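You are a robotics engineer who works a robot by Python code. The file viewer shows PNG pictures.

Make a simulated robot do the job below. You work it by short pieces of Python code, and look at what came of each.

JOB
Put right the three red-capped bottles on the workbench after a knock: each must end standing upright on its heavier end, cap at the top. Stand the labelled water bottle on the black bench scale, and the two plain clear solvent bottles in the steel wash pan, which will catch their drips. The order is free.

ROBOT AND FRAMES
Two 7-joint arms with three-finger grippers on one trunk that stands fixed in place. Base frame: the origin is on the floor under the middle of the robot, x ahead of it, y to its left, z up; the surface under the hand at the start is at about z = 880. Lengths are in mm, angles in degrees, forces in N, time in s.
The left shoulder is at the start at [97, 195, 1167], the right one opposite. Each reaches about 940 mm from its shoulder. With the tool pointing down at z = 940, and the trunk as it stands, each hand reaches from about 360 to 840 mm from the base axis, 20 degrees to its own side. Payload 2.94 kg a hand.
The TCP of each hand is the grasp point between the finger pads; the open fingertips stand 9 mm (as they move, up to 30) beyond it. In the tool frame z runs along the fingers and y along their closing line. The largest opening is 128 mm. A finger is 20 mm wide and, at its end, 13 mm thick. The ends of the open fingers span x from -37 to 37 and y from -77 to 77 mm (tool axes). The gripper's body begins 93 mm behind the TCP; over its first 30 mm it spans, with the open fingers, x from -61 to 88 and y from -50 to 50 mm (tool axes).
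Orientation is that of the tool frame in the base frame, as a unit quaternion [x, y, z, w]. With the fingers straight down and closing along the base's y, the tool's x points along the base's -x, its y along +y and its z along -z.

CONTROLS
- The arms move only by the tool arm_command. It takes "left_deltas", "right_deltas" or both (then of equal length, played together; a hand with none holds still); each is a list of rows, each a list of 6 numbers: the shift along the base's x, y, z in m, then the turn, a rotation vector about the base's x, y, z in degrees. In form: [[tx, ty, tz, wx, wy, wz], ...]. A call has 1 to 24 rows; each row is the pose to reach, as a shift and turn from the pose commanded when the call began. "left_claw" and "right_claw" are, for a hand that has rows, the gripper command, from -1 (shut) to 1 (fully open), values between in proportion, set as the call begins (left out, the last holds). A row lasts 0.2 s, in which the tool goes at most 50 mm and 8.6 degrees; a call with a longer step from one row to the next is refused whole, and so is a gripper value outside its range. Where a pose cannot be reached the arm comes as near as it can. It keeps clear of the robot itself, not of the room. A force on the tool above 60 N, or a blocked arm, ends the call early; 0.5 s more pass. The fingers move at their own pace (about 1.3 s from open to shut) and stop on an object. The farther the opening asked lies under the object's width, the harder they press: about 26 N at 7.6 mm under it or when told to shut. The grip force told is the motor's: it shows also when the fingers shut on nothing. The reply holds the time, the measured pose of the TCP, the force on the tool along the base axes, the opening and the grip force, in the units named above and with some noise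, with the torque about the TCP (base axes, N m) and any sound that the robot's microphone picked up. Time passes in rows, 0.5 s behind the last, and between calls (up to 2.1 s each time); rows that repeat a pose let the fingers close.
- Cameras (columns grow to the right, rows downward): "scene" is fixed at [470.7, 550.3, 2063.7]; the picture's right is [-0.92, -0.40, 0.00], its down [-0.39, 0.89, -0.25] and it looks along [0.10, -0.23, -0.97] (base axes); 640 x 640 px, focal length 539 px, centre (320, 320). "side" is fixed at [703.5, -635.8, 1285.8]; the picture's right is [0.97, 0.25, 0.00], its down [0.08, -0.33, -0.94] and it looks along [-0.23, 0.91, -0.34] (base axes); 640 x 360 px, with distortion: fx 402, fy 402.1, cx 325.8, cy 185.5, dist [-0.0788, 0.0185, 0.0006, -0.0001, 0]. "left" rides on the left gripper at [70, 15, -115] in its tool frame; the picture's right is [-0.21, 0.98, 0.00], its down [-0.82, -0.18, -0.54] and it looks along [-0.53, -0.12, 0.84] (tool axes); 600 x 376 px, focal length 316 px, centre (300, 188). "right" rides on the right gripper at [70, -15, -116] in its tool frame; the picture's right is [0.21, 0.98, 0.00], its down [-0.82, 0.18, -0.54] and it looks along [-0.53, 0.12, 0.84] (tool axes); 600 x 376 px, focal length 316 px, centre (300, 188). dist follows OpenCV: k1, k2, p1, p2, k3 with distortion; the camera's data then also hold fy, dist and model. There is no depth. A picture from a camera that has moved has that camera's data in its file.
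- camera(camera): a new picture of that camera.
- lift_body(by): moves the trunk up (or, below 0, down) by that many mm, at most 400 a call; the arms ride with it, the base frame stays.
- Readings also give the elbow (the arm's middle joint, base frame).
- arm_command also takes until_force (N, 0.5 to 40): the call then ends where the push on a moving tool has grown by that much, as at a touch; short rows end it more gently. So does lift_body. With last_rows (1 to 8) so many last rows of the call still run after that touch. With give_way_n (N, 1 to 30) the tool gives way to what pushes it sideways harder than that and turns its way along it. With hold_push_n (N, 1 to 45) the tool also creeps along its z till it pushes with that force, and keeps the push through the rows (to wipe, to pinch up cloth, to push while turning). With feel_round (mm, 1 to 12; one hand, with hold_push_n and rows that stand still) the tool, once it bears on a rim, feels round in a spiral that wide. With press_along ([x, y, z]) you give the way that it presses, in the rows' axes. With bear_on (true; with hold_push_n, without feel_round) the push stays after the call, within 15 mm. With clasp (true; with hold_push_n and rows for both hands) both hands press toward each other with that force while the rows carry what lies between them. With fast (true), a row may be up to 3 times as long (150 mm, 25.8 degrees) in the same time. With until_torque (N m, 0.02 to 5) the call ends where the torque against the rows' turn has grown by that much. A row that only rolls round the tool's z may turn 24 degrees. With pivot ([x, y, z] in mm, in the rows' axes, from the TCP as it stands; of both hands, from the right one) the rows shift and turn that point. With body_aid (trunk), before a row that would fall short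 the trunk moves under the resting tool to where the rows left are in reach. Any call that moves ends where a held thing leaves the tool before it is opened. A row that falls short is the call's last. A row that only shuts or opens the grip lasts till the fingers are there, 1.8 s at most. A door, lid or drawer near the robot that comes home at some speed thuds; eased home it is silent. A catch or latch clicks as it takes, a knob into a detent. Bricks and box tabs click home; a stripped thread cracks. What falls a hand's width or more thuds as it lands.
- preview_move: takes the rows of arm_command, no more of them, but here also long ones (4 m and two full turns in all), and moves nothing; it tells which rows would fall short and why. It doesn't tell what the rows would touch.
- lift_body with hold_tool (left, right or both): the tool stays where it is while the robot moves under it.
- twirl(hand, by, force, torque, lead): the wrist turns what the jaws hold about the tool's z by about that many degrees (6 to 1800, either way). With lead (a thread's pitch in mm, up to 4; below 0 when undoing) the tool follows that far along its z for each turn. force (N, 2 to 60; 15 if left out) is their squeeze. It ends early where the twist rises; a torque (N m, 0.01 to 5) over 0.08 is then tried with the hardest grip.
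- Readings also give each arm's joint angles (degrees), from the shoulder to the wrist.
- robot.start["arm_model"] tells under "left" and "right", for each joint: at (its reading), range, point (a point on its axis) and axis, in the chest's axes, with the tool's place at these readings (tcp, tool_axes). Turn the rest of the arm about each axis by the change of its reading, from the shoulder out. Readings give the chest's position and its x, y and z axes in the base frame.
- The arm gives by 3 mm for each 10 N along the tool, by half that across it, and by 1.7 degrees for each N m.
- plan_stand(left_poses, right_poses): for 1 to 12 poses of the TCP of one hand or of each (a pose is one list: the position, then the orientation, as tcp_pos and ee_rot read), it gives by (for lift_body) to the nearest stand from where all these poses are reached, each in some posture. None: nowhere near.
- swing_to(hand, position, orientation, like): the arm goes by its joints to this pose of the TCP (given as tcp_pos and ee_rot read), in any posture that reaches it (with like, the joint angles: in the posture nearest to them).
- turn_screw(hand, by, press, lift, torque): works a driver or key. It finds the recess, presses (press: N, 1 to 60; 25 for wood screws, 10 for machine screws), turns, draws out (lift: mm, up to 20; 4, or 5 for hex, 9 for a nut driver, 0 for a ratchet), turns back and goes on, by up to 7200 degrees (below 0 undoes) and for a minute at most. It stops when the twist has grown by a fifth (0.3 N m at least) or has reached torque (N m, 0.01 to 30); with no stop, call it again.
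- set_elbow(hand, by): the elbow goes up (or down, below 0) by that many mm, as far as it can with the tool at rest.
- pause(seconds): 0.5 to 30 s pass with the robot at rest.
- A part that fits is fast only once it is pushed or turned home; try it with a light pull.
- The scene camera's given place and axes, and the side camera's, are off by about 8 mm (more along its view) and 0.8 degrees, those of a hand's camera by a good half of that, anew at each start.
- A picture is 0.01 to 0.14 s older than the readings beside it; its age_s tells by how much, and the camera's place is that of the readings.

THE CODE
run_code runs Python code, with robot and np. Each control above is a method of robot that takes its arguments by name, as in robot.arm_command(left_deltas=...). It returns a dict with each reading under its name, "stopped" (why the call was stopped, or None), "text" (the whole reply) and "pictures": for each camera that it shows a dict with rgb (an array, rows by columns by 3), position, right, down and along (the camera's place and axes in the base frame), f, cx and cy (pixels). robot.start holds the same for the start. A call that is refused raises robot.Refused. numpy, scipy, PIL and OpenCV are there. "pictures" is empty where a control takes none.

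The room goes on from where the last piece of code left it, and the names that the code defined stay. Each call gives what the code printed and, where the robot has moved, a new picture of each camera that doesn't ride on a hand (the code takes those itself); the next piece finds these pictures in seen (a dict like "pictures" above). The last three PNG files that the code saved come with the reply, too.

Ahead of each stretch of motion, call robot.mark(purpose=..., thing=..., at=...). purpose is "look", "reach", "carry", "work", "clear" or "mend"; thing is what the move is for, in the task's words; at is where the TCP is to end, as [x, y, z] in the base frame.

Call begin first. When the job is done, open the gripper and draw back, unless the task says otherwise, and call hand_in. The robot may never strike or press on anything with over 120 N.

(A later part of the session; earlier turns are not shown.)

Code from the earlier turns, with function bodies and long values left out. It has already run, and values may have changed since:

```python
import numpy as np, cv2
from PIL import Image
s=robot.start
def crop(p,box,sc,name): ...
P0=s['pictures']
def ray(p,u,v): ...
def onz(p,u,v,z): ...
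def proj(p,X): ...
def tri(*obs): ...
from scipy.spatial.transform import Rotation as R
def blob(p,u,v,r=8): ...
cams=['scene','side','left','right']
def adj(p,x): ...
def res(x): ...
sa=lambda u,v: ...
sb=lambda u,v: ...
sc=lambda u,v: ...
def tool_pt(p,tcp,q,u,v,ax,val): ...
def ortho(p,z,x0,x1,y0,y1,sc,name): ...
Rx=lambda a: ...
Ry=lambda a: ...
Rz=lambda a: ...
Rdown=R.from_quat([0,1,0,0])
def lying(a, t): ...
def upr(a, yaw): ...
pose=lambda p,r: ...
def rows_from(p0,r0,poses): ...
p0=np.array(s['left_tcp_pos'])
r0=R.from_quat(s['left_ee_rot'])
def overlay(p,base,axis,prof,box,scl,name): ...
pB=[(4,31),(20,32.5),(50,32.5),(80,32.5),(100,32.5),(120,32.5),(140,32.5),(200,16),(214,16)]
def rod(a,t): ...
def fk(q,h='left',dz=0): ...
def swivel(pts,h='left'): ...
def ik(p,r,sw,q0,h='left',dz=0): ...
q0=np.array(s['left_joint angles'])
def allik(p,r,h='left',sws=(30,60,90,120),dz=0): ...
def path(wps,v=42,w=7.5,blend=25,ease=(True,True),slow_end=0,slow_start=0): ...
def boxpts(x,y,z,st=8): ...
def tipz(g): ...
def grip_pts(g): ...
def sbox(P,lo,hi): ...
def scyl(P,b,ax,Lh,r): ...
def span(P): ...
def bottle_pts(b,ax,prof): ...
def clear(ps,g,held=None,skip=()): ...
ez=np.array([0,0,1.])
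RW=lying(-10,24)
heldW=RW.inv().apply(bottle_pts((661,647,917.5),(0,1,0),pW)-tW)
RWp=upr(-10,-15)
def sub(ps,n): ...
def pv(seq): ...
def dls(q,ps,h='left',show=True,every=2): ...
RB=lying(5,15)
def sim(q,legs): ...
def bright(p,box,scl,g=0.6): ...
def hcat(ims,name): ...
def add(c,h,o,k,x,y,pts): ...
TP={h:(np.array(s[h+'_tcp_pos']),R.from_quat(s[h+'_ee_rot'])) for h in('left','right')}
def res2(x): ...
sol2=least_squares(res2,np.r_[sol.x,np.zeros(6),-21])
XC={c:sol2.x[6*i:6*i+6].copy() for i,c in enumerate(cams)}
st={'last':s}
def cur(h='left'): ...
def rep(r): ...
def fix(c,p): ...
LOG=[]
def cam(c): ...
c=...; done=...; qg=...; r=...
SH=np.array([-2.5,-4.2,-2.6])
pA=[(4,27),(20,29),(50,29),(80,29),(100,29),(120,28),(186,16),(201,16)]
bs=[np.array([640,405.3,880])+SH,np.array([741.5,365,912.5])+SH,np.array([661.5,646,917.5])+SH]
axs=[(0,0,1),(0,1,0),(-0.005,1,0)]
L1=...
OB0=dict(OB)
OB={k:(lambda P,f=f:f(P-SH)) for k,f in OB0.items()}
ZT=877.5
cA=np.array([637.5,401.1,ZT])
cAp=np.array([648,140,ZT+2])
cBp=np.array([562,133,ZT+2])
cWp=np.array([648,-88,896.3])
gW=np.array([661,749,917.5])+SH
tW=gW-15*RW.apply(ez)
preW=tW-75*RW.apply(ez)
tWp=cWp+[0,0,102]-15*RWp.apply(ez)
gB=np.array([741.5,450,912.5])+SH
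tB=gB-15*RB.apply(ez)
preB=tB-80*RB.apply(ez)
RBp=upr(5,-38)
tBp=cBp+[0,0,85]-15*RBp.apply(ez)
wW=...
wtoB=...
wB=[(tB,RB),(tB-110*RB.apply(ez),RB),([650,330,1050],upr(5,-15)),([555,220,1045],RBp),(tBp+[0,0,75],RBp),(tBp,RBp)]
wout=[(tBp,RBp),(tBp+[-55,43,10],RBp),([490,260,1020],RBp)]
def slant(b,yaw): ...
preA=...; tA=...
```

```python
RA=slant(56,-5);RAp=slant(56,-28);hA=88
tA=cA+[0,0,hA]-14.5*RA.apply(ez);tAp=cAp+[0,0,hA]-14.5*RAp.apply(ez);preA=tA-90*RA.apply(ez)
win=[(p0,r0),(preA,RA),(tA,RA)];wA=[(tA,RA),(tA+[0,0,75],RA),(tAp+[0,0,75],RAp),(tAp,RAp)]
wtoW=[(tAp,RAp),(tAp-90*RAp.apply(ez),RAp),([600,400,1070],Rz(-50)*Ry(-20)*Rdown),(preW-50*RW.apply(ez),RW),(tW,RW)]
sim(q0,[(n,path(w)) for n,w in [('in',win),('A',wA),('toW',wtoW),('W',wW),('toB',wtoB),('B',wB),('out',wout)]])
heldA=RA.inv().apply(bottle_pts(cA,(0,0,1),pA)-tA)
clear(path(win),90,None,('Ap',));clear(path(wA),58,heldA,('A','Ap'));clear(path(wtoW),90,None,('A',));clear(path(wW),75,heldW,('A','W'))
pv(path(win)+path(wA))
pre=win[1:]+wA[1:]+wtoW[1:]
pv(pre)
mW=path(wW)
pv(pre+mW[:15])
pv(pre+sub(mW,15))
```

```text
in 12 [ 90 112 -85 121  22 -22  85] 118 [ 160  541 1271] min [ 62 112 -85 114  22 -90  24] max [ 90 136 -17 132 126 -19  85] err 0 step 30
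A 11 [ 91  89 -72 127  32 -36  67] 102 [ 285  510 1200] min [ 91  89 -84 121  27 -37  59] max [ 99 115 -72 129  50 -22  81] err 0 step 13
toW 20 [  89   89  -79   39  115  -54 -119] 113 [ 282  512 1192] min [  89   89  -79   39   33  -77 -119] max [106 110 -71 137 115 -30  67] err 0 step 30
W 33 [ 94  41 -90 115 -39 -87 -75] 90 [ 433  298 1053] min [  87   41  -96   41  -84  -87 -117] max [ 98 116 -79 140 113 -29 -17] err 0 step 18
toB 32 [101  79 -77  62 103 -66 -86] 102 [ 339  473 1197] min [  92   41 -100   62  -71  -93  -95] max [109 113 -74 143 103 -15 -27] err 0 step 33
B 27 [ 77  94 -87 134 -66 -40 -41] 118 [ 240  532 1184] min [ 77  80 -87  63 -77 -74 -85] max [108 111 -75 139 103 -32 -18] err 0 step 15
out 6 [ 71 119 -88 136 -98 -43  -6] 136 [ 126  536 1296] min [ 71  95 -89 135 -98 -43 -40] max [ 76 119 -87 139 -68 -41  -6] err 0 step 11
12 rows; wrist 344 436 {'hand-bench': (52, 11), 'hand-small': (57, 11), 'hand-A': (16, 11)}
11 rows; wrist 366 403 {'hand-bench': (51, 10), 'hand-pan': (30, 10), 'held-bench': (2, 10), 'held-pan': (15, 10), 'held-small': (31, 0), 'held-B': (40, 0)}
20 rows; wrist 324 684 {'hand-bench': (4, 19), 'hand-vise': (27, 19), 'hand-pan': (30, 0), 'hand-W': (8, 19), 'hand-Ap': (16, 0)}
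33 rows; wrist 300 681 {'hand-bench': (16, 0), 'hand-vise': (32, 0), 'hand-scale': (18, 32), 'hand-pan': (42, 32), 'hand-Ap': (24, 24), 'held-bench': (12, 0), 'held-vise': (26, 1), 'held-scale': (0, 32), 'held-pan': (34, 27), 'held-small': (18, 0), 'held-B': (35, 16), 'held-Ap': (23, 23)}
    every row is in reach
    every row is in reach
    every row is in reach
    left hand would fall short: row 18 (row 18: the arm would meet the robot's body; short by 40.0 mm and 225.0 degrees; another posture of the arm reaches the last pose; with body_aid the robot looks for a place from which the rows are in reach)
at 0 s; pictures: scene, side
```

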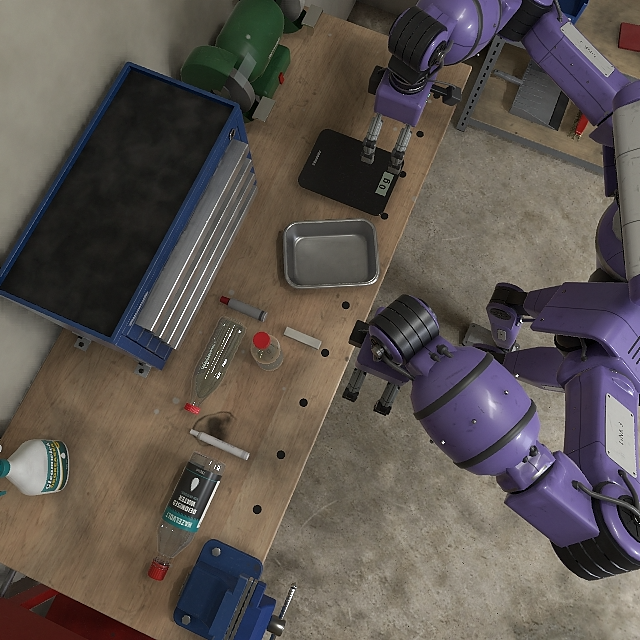

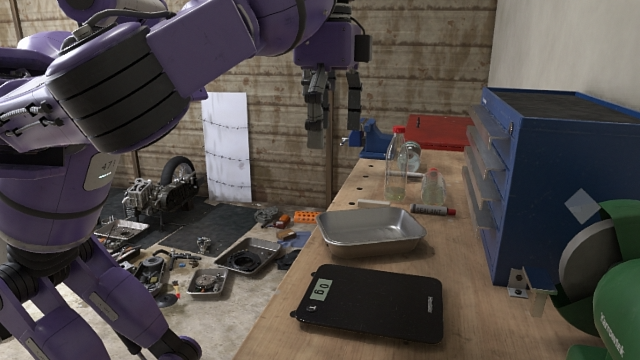

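```python
def rows_from(p0,r0,poses):
    out=[];prev=np.zeros(3)
    for p,r in poses:
        w=np.degrees((r*r0.inv()).as_rotvec());n=np.linalg.norm(w)
        if n>1e-6:
            w2=w-360*w/n
            if np.linalg.norm(w2-prev)<np.linalg.norm(w-prev):w=w2
        prev=w;out.append([float(x) for x in (np.array(p)-p0)/1000]+[float(x) for x in w])
    return out
pv(pre+sub(mW,15))
try: pv(pre+wW[1:]+wtoB[1:5])
except robot.Refused as e: print(e)
mB=path(wB)
pv(win[1:]+[(preB,RB),(tB,RB)]+sub(mB,16)+wout[1:])
heldB=RB.inv().apply(bottle_pts(bs[1],(0,1,0),pB)-tB)
clear(path(wtoB),88,None,('A','W'));clear(mB,65,heldB,('A','W','B'));clear(path(wout),90,None,('A','W','B'))
```

```text
every row is in reach
    every row is in reach
    every row is in reach
32 rows; wrist 285 638 {'hand-bench': (8, 31), 'hand-box': (11, 31), 'hand-scale': (23, 0), 'hand-pan': (43, 0), 'hand-B': (12, 31), 'hand-Ap': (27, 6)}
27 rows; wrist 309 636 {'hand-bench': (19, 0), 'hand-box': (24, 0), 'hand-pan': (5, 26), 'hand-Ap': (22, 26), 'held-bench': (2, 26), 'held-box': (41, 0), 'held-pan': (14, 26), 'held-small': (27, 0), 'held-Ap': (24, 23)}
6 rows; wrist 307 329 {'hand-bench': (38, 0), 'hand-pan': (5, 0), 'hand-Ap': (36, 0)}
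at 0 s; pictures: scene, side
```

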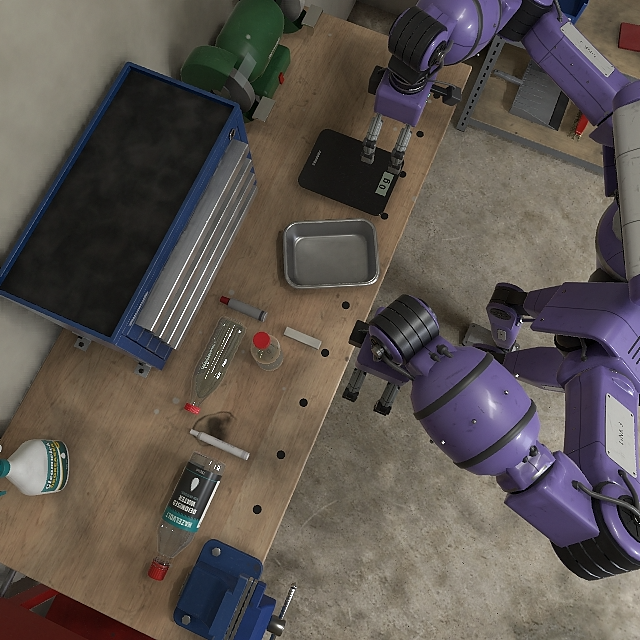

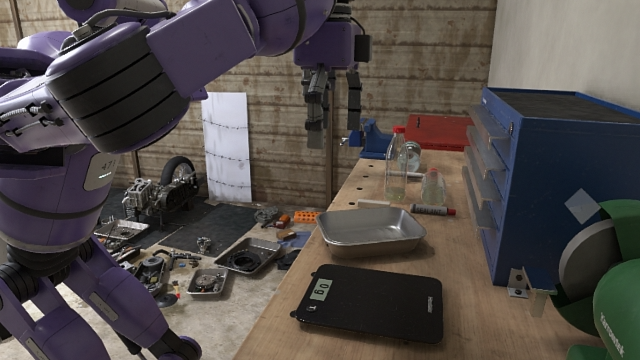

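```python
claw=lambda g:float(np.clip(g/64-1,-1,1))
st['cmd']=None
def go(ps,g=None,right=None,check=True,**kw):
    pb,rb=st['cmd'] if st['cmd'] is not None else cur()
    a=dict(left_deltas=rows_from(pb,rb,ps))
    if right is not None: a['right_deltas']=rows_from(*cur('right'),right)
    if check:
        t=robot.preview_move(**a)['text']
        if 'every row is in reach' not in t: raise RuntimeError(t)
    if g is not None:a['left_claw']=claw(g)
    r=rep(robot.arm_command(**a,**kw))
    st['cmd']=ps[-1] if not r['stopped'] else None
    p,q=cur();print('   err',p-ps[-1][0],np.degrees((q*ps[-1][1].inv()).as_rotvec()))
    return r
def here(): return st['cmd'] if st['cmd'] is not None else cur()
preA=tA-80*RA.apply(ez)
m=path([here(),(preA-30*RA.apply(ez),RA),(preA,RA)]);clear(m,128,None,('Ap',));sim(q0,[('in',m)])
robot.mark(purpose='reach',thing='standing clear solvent bottle',at=tA.tolist())
r=go(m,92);print(r['text'])
L1=cam('left');overlay(L1,bs[:2],axs,[pA,pB],(0,0,600,376),2,'a.png')
```

```text
10 rows; wrist 336 435 {'hand-A': (53, 9)}
in 10 [ 95 125 -88 131  30 -20  78] 118 [  83  533 1305] min [ 62 125 -88 114  30 -90  23] max [ 95 138 -17 134 126 -18  78] err 0 step 32
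t 2.5 stop None {'tcp_pos': [559.6, 408.4, 1018.6], 'ee_rot': [0.039, 0.882, -0.021, 0.469], 'force': [0.2, 0.8, 0.5], 'ft_torque': [0.01, -0.01, 0.0], 'finger_gap': 92.0, 'grip_force': 0.1, 'joint angles': [91.7, 125.5, -85.1, 130.8, 28.5, -19.1, 79.6], 'elbow': [82.5, 529.4, 1309.5]} {} chest [58.5, 0.3, 1177.9]
   err [0.1 0.5 0.3] [-0.  -0.  -0.1]
t: 2.5
left_tcp_pos: [559.6, 408.4, 1018.6]
left_ee_rot: [0.039, 0.882, -0.021, 0.469]
left_force: [0.2, 0.8, 0.5]
left_ft_torque: [0.01, -0.01, 0.0]
left_finger_gap: 92.0
left_grip_force: 0.1
left_joint angles: [91.7, 125.5, -85.1, 130.8, 28.5, -19.1, 79.6]
left_elbow: [82.5, 529.4, 1309.5]
right_tcp_pos: [560.1, -55.3, 1154.9]
right_ee_rot: [-0.001, 1.0, 0.0, 0.001]
right_force: [-0.4, -0.6, -0.7]
right_ft_torque: [0.0, -0.02, 0.02]
right_finger_gap: 127.9
right_grip_force: 0.1
right_joint angles: [118.8, 54.4, -50.4, 96.0, -79.2, 115.2, -107.9]
right_elbow: [435.1, -332.2, 1245.3]
left joints allow a turn about the tool's z of: [350.0, -10.0]
trunk travel left (down, up): [-386.0, 161.0]
chest position: [58.5, 0.3, 1177.9]
chest axes: [[0.8674, -0.0001, -0.4976], [0.0001, 1.0, -0.0001], [0.4976, 0.0001, 0.8674]]
at 3 s; pictures: scene, side, a.png
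```

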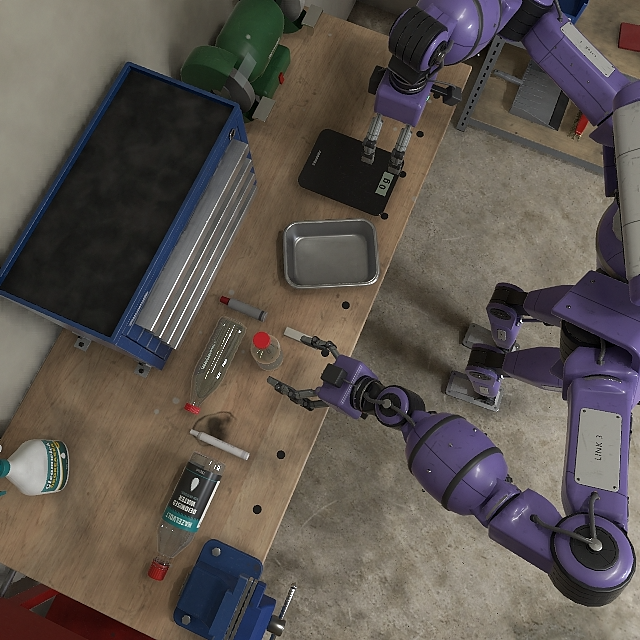

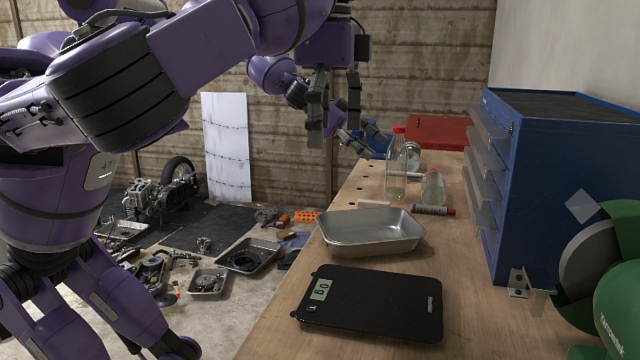

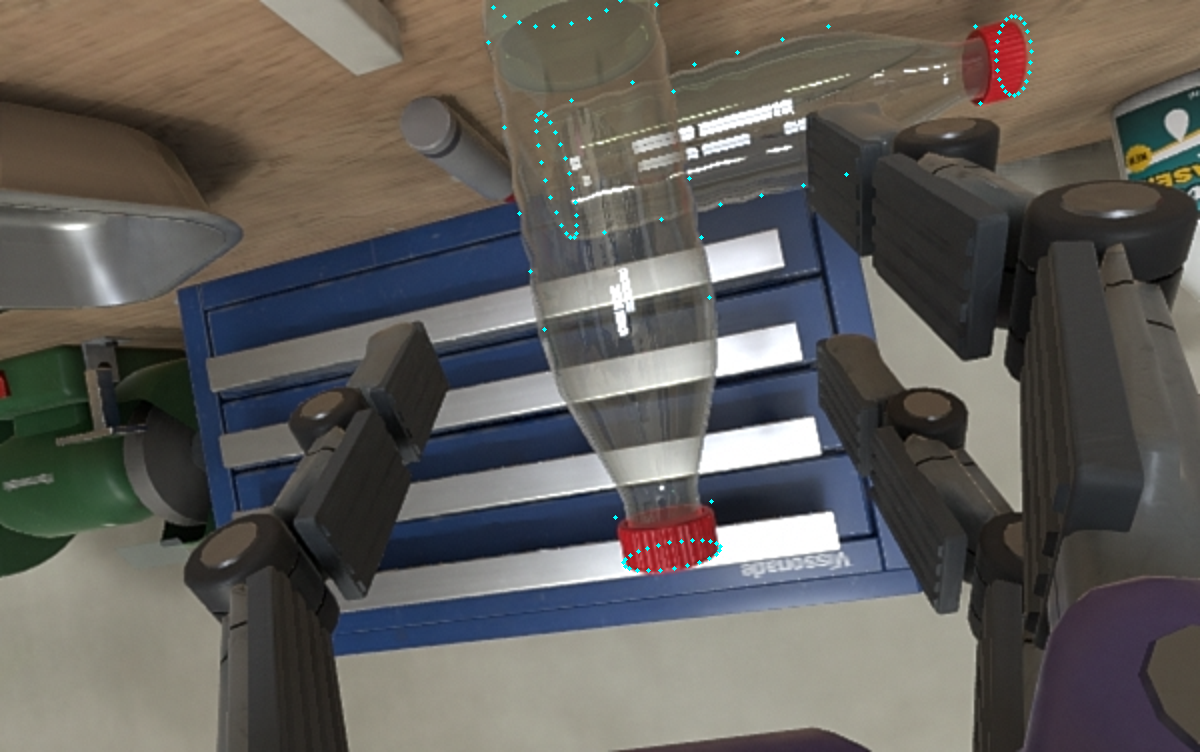

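```python
pc,rc=cur()
for uv,y in [((421,321),-46),((449,385),-46),((418,458),-46),((808,112),46),((807,204),46),((862,256),46),((818,341),46),((817,399),46)]:
    print(tool_pt(L1,pc,rc.as_quat(),uv[0]/2,uv[1]/2,1,y))
S,D,L,Rr=[adj(P0[c],XC[c]) for c in cams]
print('Bcap',tri((S,*sa(288,554)),(L,940/2,477/2),(L1,997/2,62/2)))
print('Acap',tri((S,*sa(566,280)),(L,762/2,606/2),(L1,671/2,558/2)))
print('handle',tri((S,*sa(222,316)),(L1,779/2,229/2)),tri((S,*sa(222,316)),(L1,784/2,267/2)))
S1=fix('scene',seen['scene']);D1=fix('side',seen['side'])
def draw(p,P,box,scl):
    im=np.array(bright(p,box,scl,.8))
    for uv in (proj(p,P).T-box[:2])*scl: cv2.circle(im,(int(uv[0]),int(uv[1])),2,(0,255,255),-1)
    return Image.fromarray(im)
G=np.array([[x,y,z] for x,sg in((0,-1),(-27,1)) for y in(sg*46,sg*59,sg*67) for z in(26,-4,-40)])
hcat([draw(S1,rc.apply(G)+pc,(250,320,350,420),7),draw(D1,rc.apply(G)+pc,(320,110,390,180),10)],'a.png')
```

```text
[  9.3 -46.   25. ]
[-10.1 -46.   25.4]
[ -8.5 -46.   -5.6]
[38.7 46.  17.6]
[19.1 46.  21.6]
[ 21.   46.  -11.9]
[-13.   46.   17.7]
[-32.5  46.   21.1]
Bcap (array([738.7, 567.8, 909.9]), [0.5, 1.0, 0.8])
Acap (array([ 636. ,  400.9, 1077.9]), [1.2, 1.5, 1.1])
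handle (array([817.7, 471.6, 945.4]), [1.4, 1.4]) (array([810.6, 471.5, 968.8]), [0.5, 0.5])
at 3 s; pictures: a.png
```

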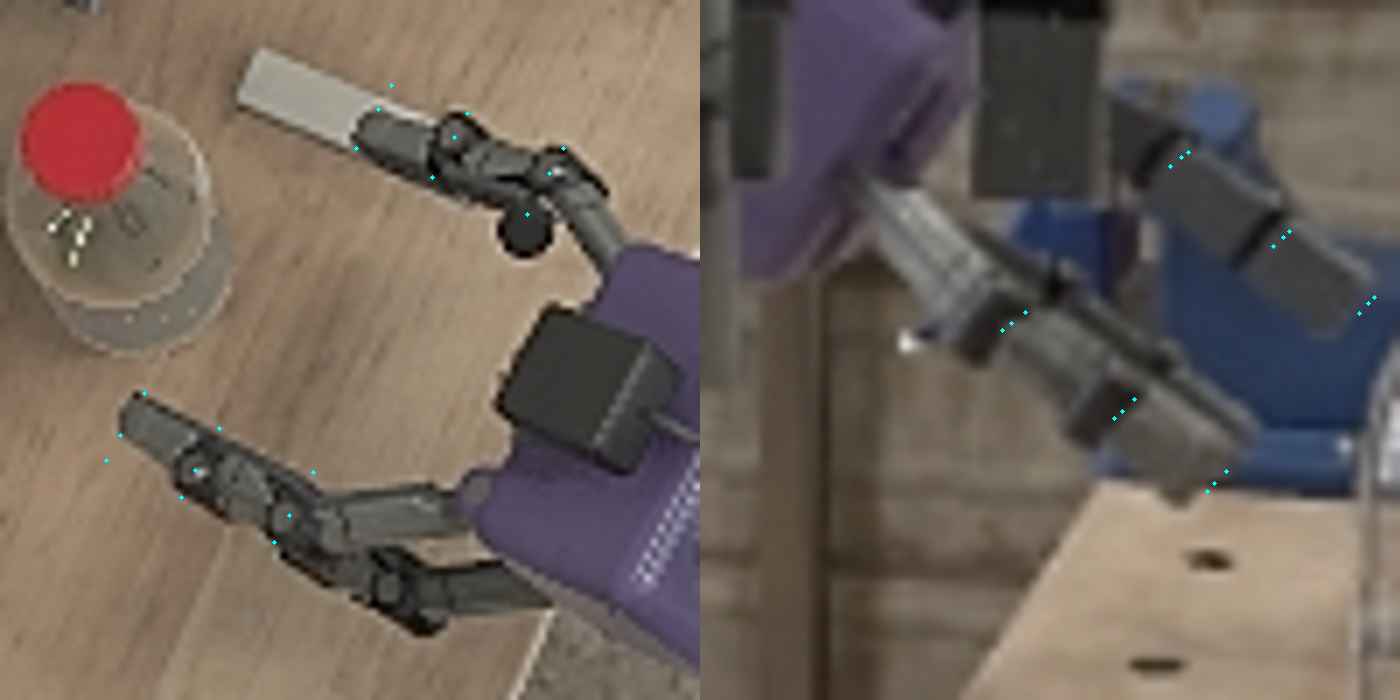

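```python
cA=np.array([636.7,401.0,ZT]);tA=cA+[0,0,hA]-14.5*RA.apply(ez)
m=path([here(),(tA,RA)]);r=go(m)
if not r['stopped']:
    r=go([here()],46,check=False)
    L2=cam('left');overlay(L2,[cA],axs,[pA],(0,0,600,376),2,'a.png')
```

```text
t 3.7 stop None {'tcp_pos': [626.7, 401.4, 972.6], 'ee_rot': [0.04, 0.883, -0.021, 0.467], 'force': [0.0, -0.5, 0.2], 'ft_torque': [0.04, -0.01, 0.03], 'finger_gap': 92.0, 'grip_force': 0.0, 'joint angles': [92.1, 112.1, -86.9, 120.6, 21.8, -21.8, 84.9], 'elbow': [160.0, 541.2, 1271.2]} {} chest [59.0, 0.2, 1177.9]
   err [ 2.  -0.6 -1. ] [ 0.   0.3 -0.2]
t 4.7 stop None {'tcp_pos': [626.4, 401.4, 972.9], 'ee_rot': [0.039, 0.882, -0.021, 0.469], 'force': [0.3, -0.1, 1.0], 'mean force': [-0.07, -0.13, 0.05], 'ft_torque': [0.03, -0.05, 0.01], 'finger_gap': 57.1, 'grip_force': 25.7, 'joint angles': [92.0, 112.1, -86.9, 120.7, 21.7, -21.8, 85.1], 'elbow': [160.0, 541.2, 1271.2]} {} chest [58.8, 0.2, 1177.9]
   err [ 1.7 -0.6 -0.7] [-0.  -0.  -0.1]
at 5 s; pictures: scene, side, a.png
```

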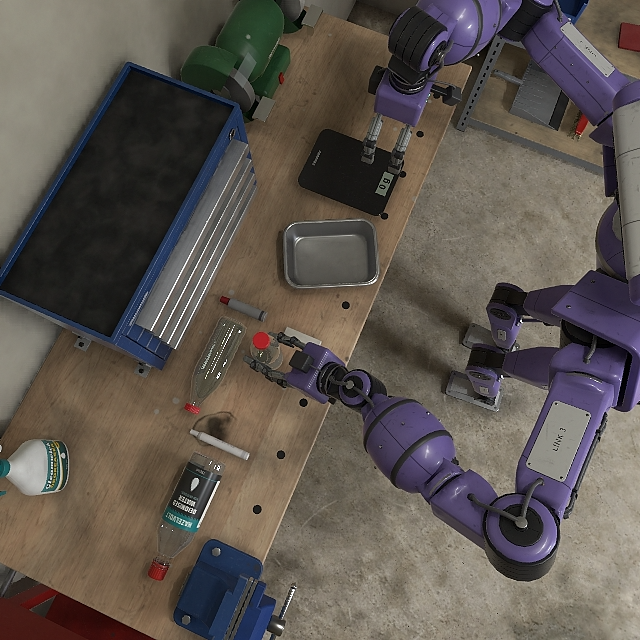

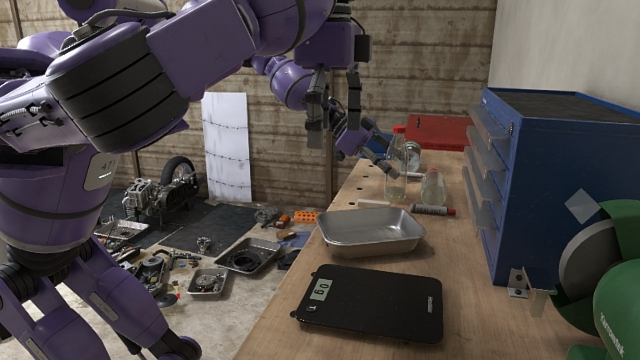

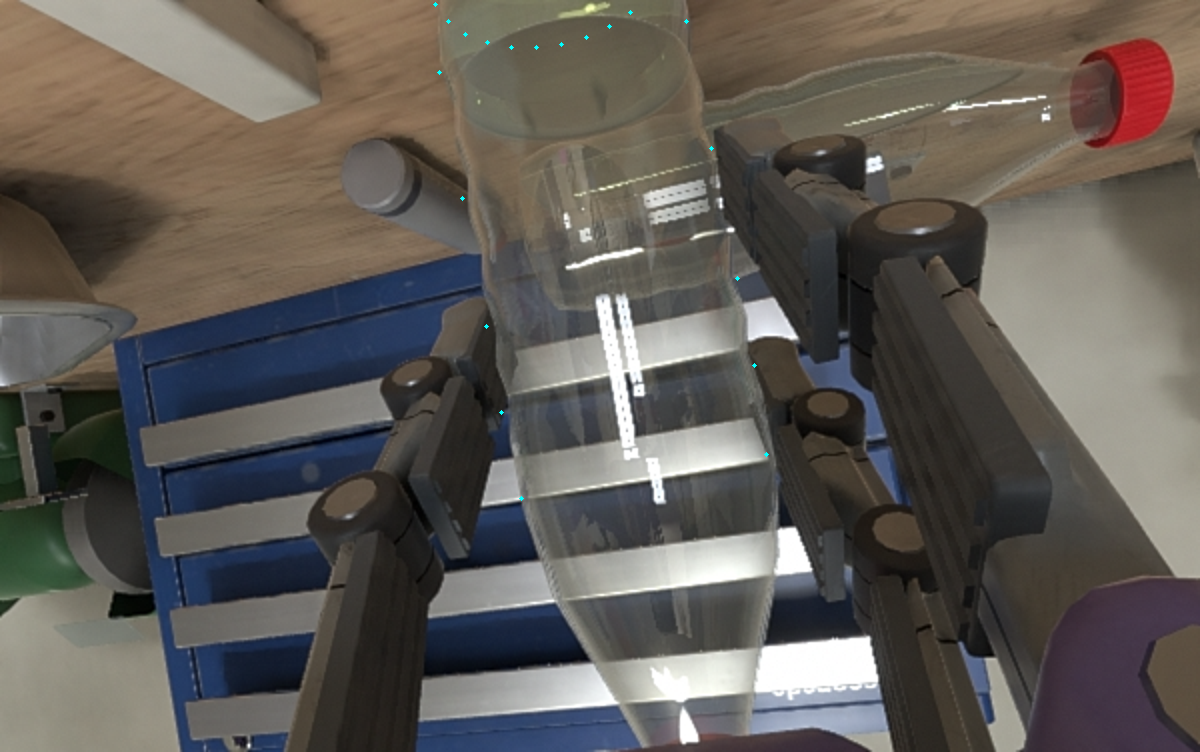

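```python
pg,rg=cur();offA=rg.inv().apply(cA-pg)
cAp=np.array([647.4,142.0,ZT+1.5]);tAp=cAp-RAp.apply(offA)
m=path([here(),(tA+[0,0,80],RA),(tAp+[0,0,85],RAp),(tAp+[0,0,7],RAp)],blend=20)
clear(m,58,heldA,('A','Ap'))
robot.mark(purpose='carry',thing='clear solvent bottle to the steel wash pan',at=tAp.round(1).tolist())
r=go(m)
L3=cam('left');pc,rc=cur();overlay(L3,[pc+rc.apply(offA)],axs,[pA],(0,0,600,376),2,'a.png')
```

```text
12 rows; wrist 367 403 {'hand-bench': (57, 11), 'hand-pan': (31, 11), 'held-bench': (8, 11), 'held-pan': (16, 11), 'held-small': (31, 0), 'held-B': (41, 0)}
t 6.5 stop stopped in row 7 (left hand): the held thing left the tool; the commanded pose is now the measured one {'tcp_pos': [636.0, 235.6, 1058.0], 'ee_rot': [0.152, 0.87, -0.078, 0.462], 'force': [1.2, -1.1, -0.7], 'ft_torque': [0.03, 0.03, 0.01], 'finger_gap': 45.8, 'grip_force': 0.0, 'joint angles': [95.8, 103.5, -68.8, 128.8, 51.4, -35.2, 58.1], 'elbow': [212.3, 529.8, 1258.5]} {} chest [59.1, 0.1, 1178.2]
   err [-2.1 89.3 76.6] [ 0.3 -0.   8.3]
at 7 s; pictures: scene, side, a.png
```

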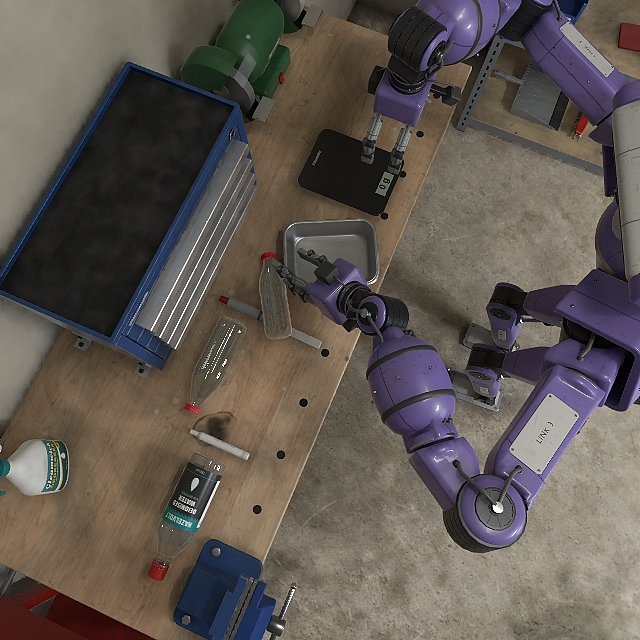

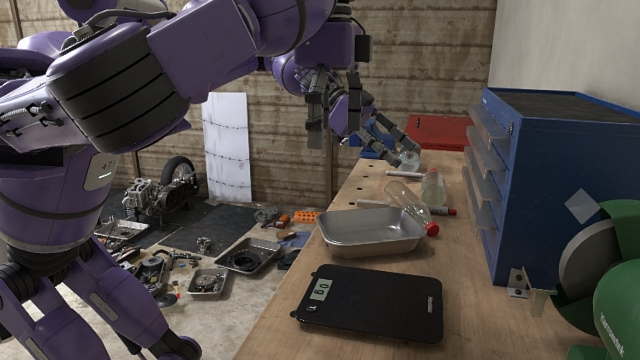

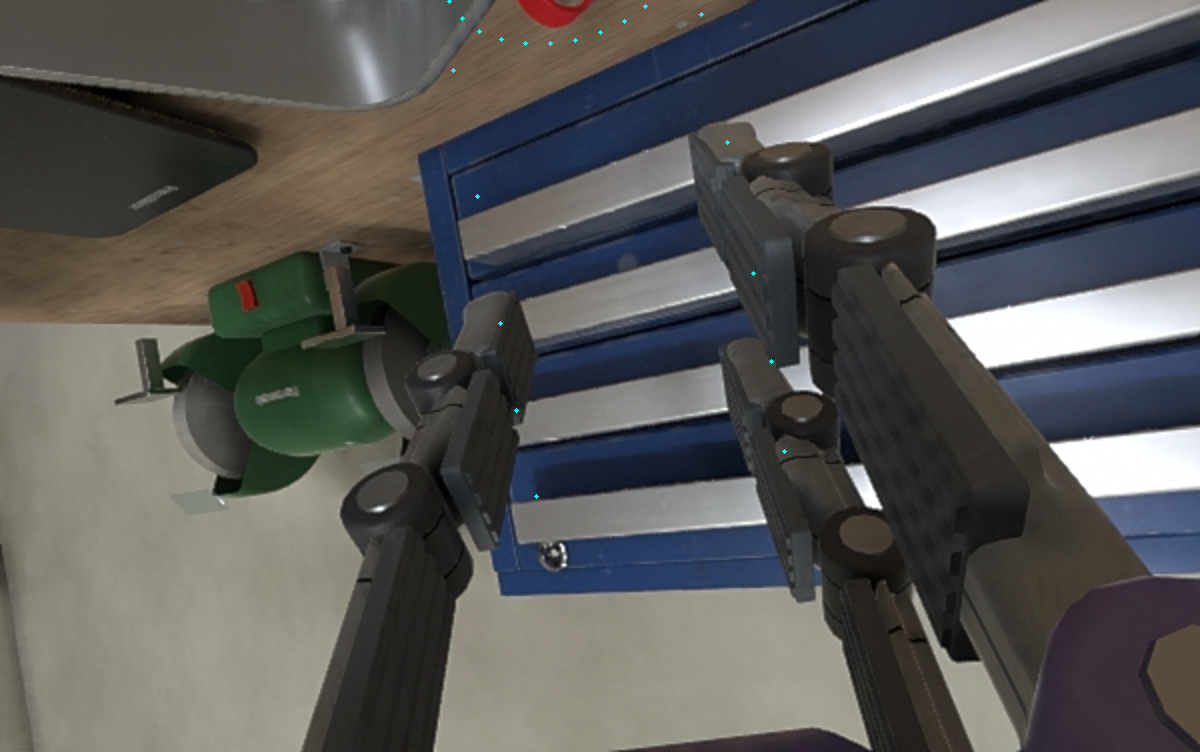

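```python
print(st['last']['text'])
Sa=fix('scene',seen['scene']);Da=fix('side',seen['side'])
S2=cam('scene');D2=cam('side');R2=cam('right')
hcat([bright(Sa,(200,210,360,390),5,.8),bright(S2,(200,210,360,390),5,.8)],'a.png')
hcat([bright(Da,(340,150,480,260),6,.8),bright(D2,(340,150,480,260),6,.8)],'b.png')
crop(R2,(300,0,600,376),3,'c.png')
```

```text
t: 6.5
left_tcp_pos: [636.0, 235.6, 1058.0]
left_ee_rot: [0.152, 0.87, -0.078, 0.462]
left_force: [1.2, -1.1, -0.7]
left_ft_torque: [0.03, 0.03, 0.01]
left_finger_gap: 45.8
left_grip_force: 0.0
left_joint angles: [95.8, 103.5, -68.8, 128.8, 51.4, -35.2, 58.1]
left_elbow: [212.3, 529.8, 1258.5]
right_tcp_pos: [561.9, -55.6, 1154.0]
right_ee_rot: [-0.001, 1.0, 0.0, 0.0]
right_force: [-0.6, -0.1, -0.4]
right_ft_torque: [0.03, -0.01, -0.03]
right_finger_gap: 127.9
right_grip_force: 0.0
right_joint angles: [118.8, 54.4, -50.4, 96.0, -79.2, 115.2, -107.9]
right_elbow: [438.5, -333.0, 1244.9]
left joints allow a turn about the tool's z of: [230.0, -110.0]
trunk travel left (down, up): [-386.0, 161.0]
chest position: [59.1, 0.1, 1178.2]
chest axes: [[0.8669, 0.0003, -0.4985], [-0.0002, 1.0, 0.0003], [0.4985, -0.0002, 0.8669]]
stopped in row 7 (left hand): the held thing left the tool; the commanded pose is now the measured one
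at 7 s; pictures: a.png, b.png, c.png
```

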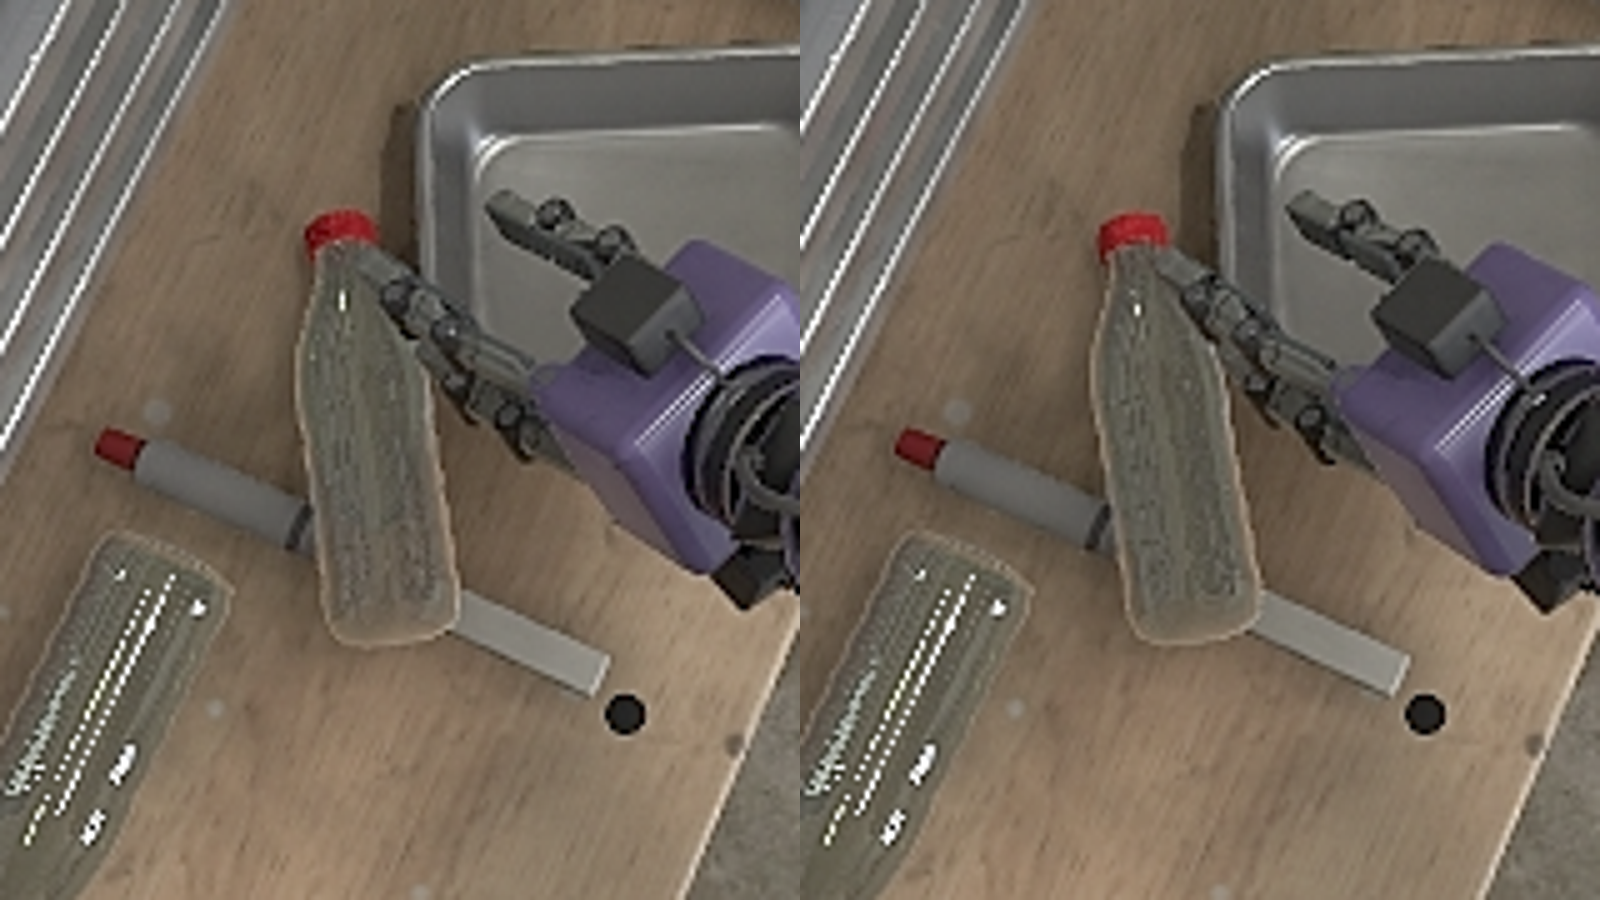

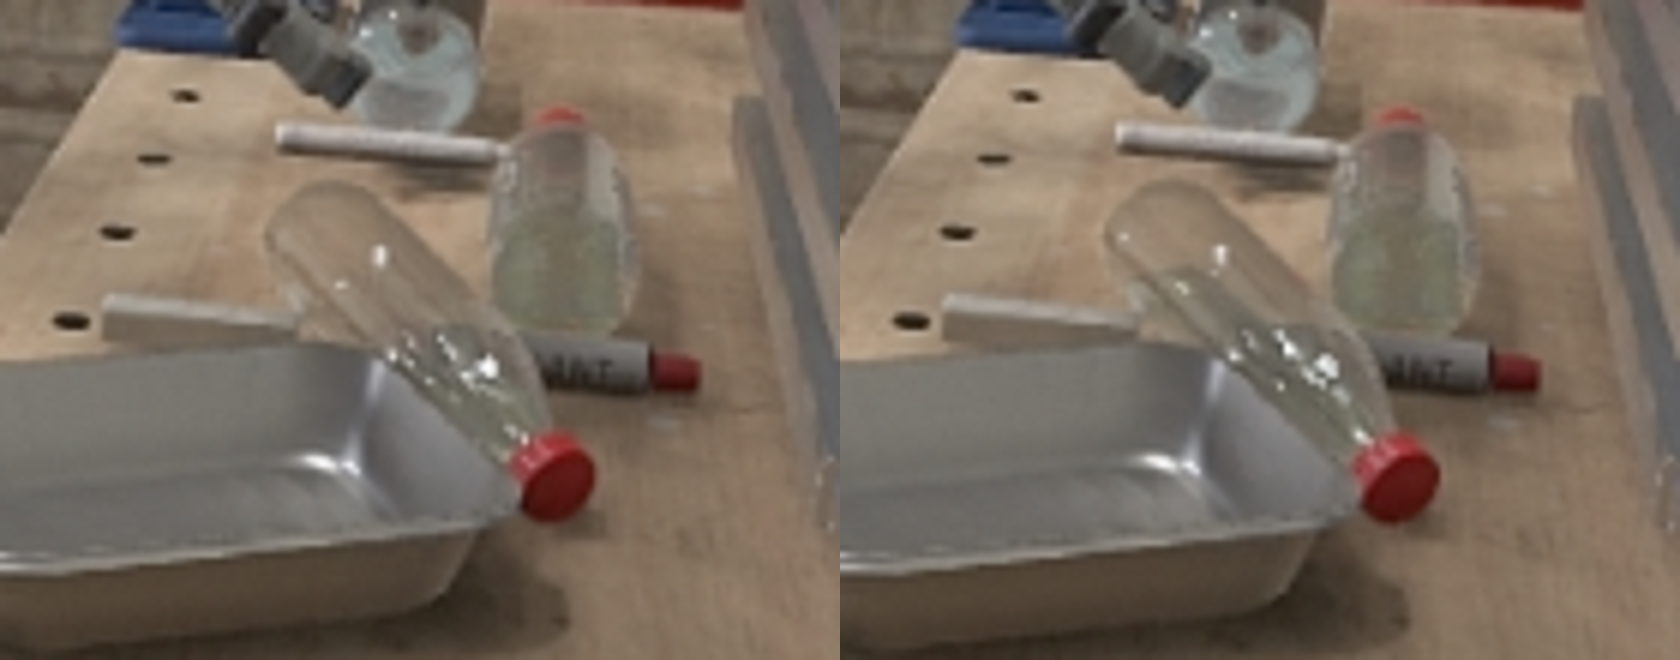

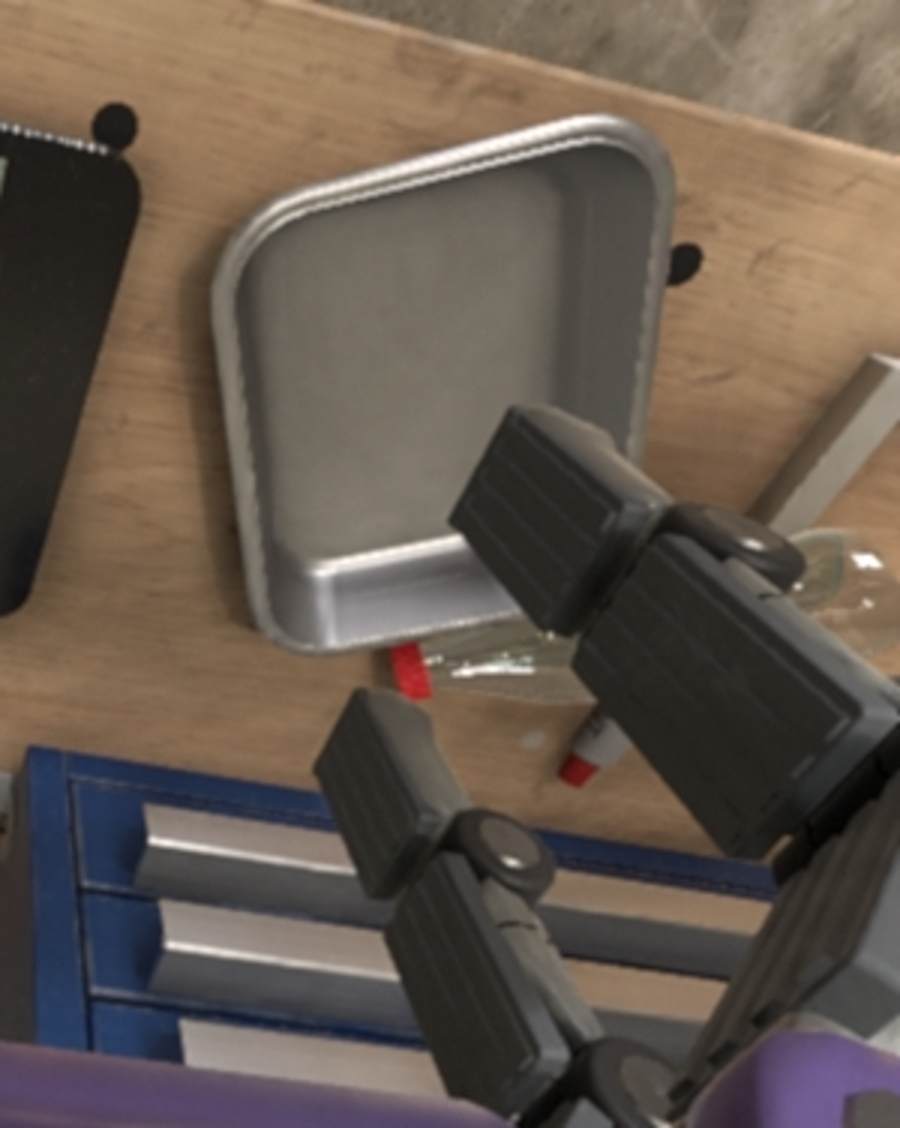

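```python
def padpts(g,t):
    return np.array([[x+dx,sg*g/2,z] for x,sg in((0,-1),(27,1),(-27,1)) for dx in(-10,10) for z in(t,t-29)])
draw(L2,rg.apply(padpts(57.1,29.3))+pg,(180,30,480,300),5).save('a.png')
pc,rc=cur()
draw(L3,rc.apply(padpts(45.8,30))+pc,(180,30,480,300),5).save('b.png')
S2=cam('scene');D2=cam('side');R2=cam('right');L4=cam('left')
capA=tri((S2,200+(1134-800)/5,210+232/5),(D2,340+(1396-840)/6,150+477/6));print(capA)
baseA=tri((S2,200+(1193-800)/5,210+622/5),(D2,340+(1170-840)/6,150+240/6));print(baseA)
hcat([bright(S2,(240,235,320,355),8,.8),bright(D2,(370,165,450,250),10,.8)],'c.png')
```

```text
(array([739.1, 191.3, 897.8]), [0.9, 0.9])
(array([638. , 351.7, 922.9]), [2.0, 2.0])
at 7 s; pictures: a.png, b.png, c.png
```

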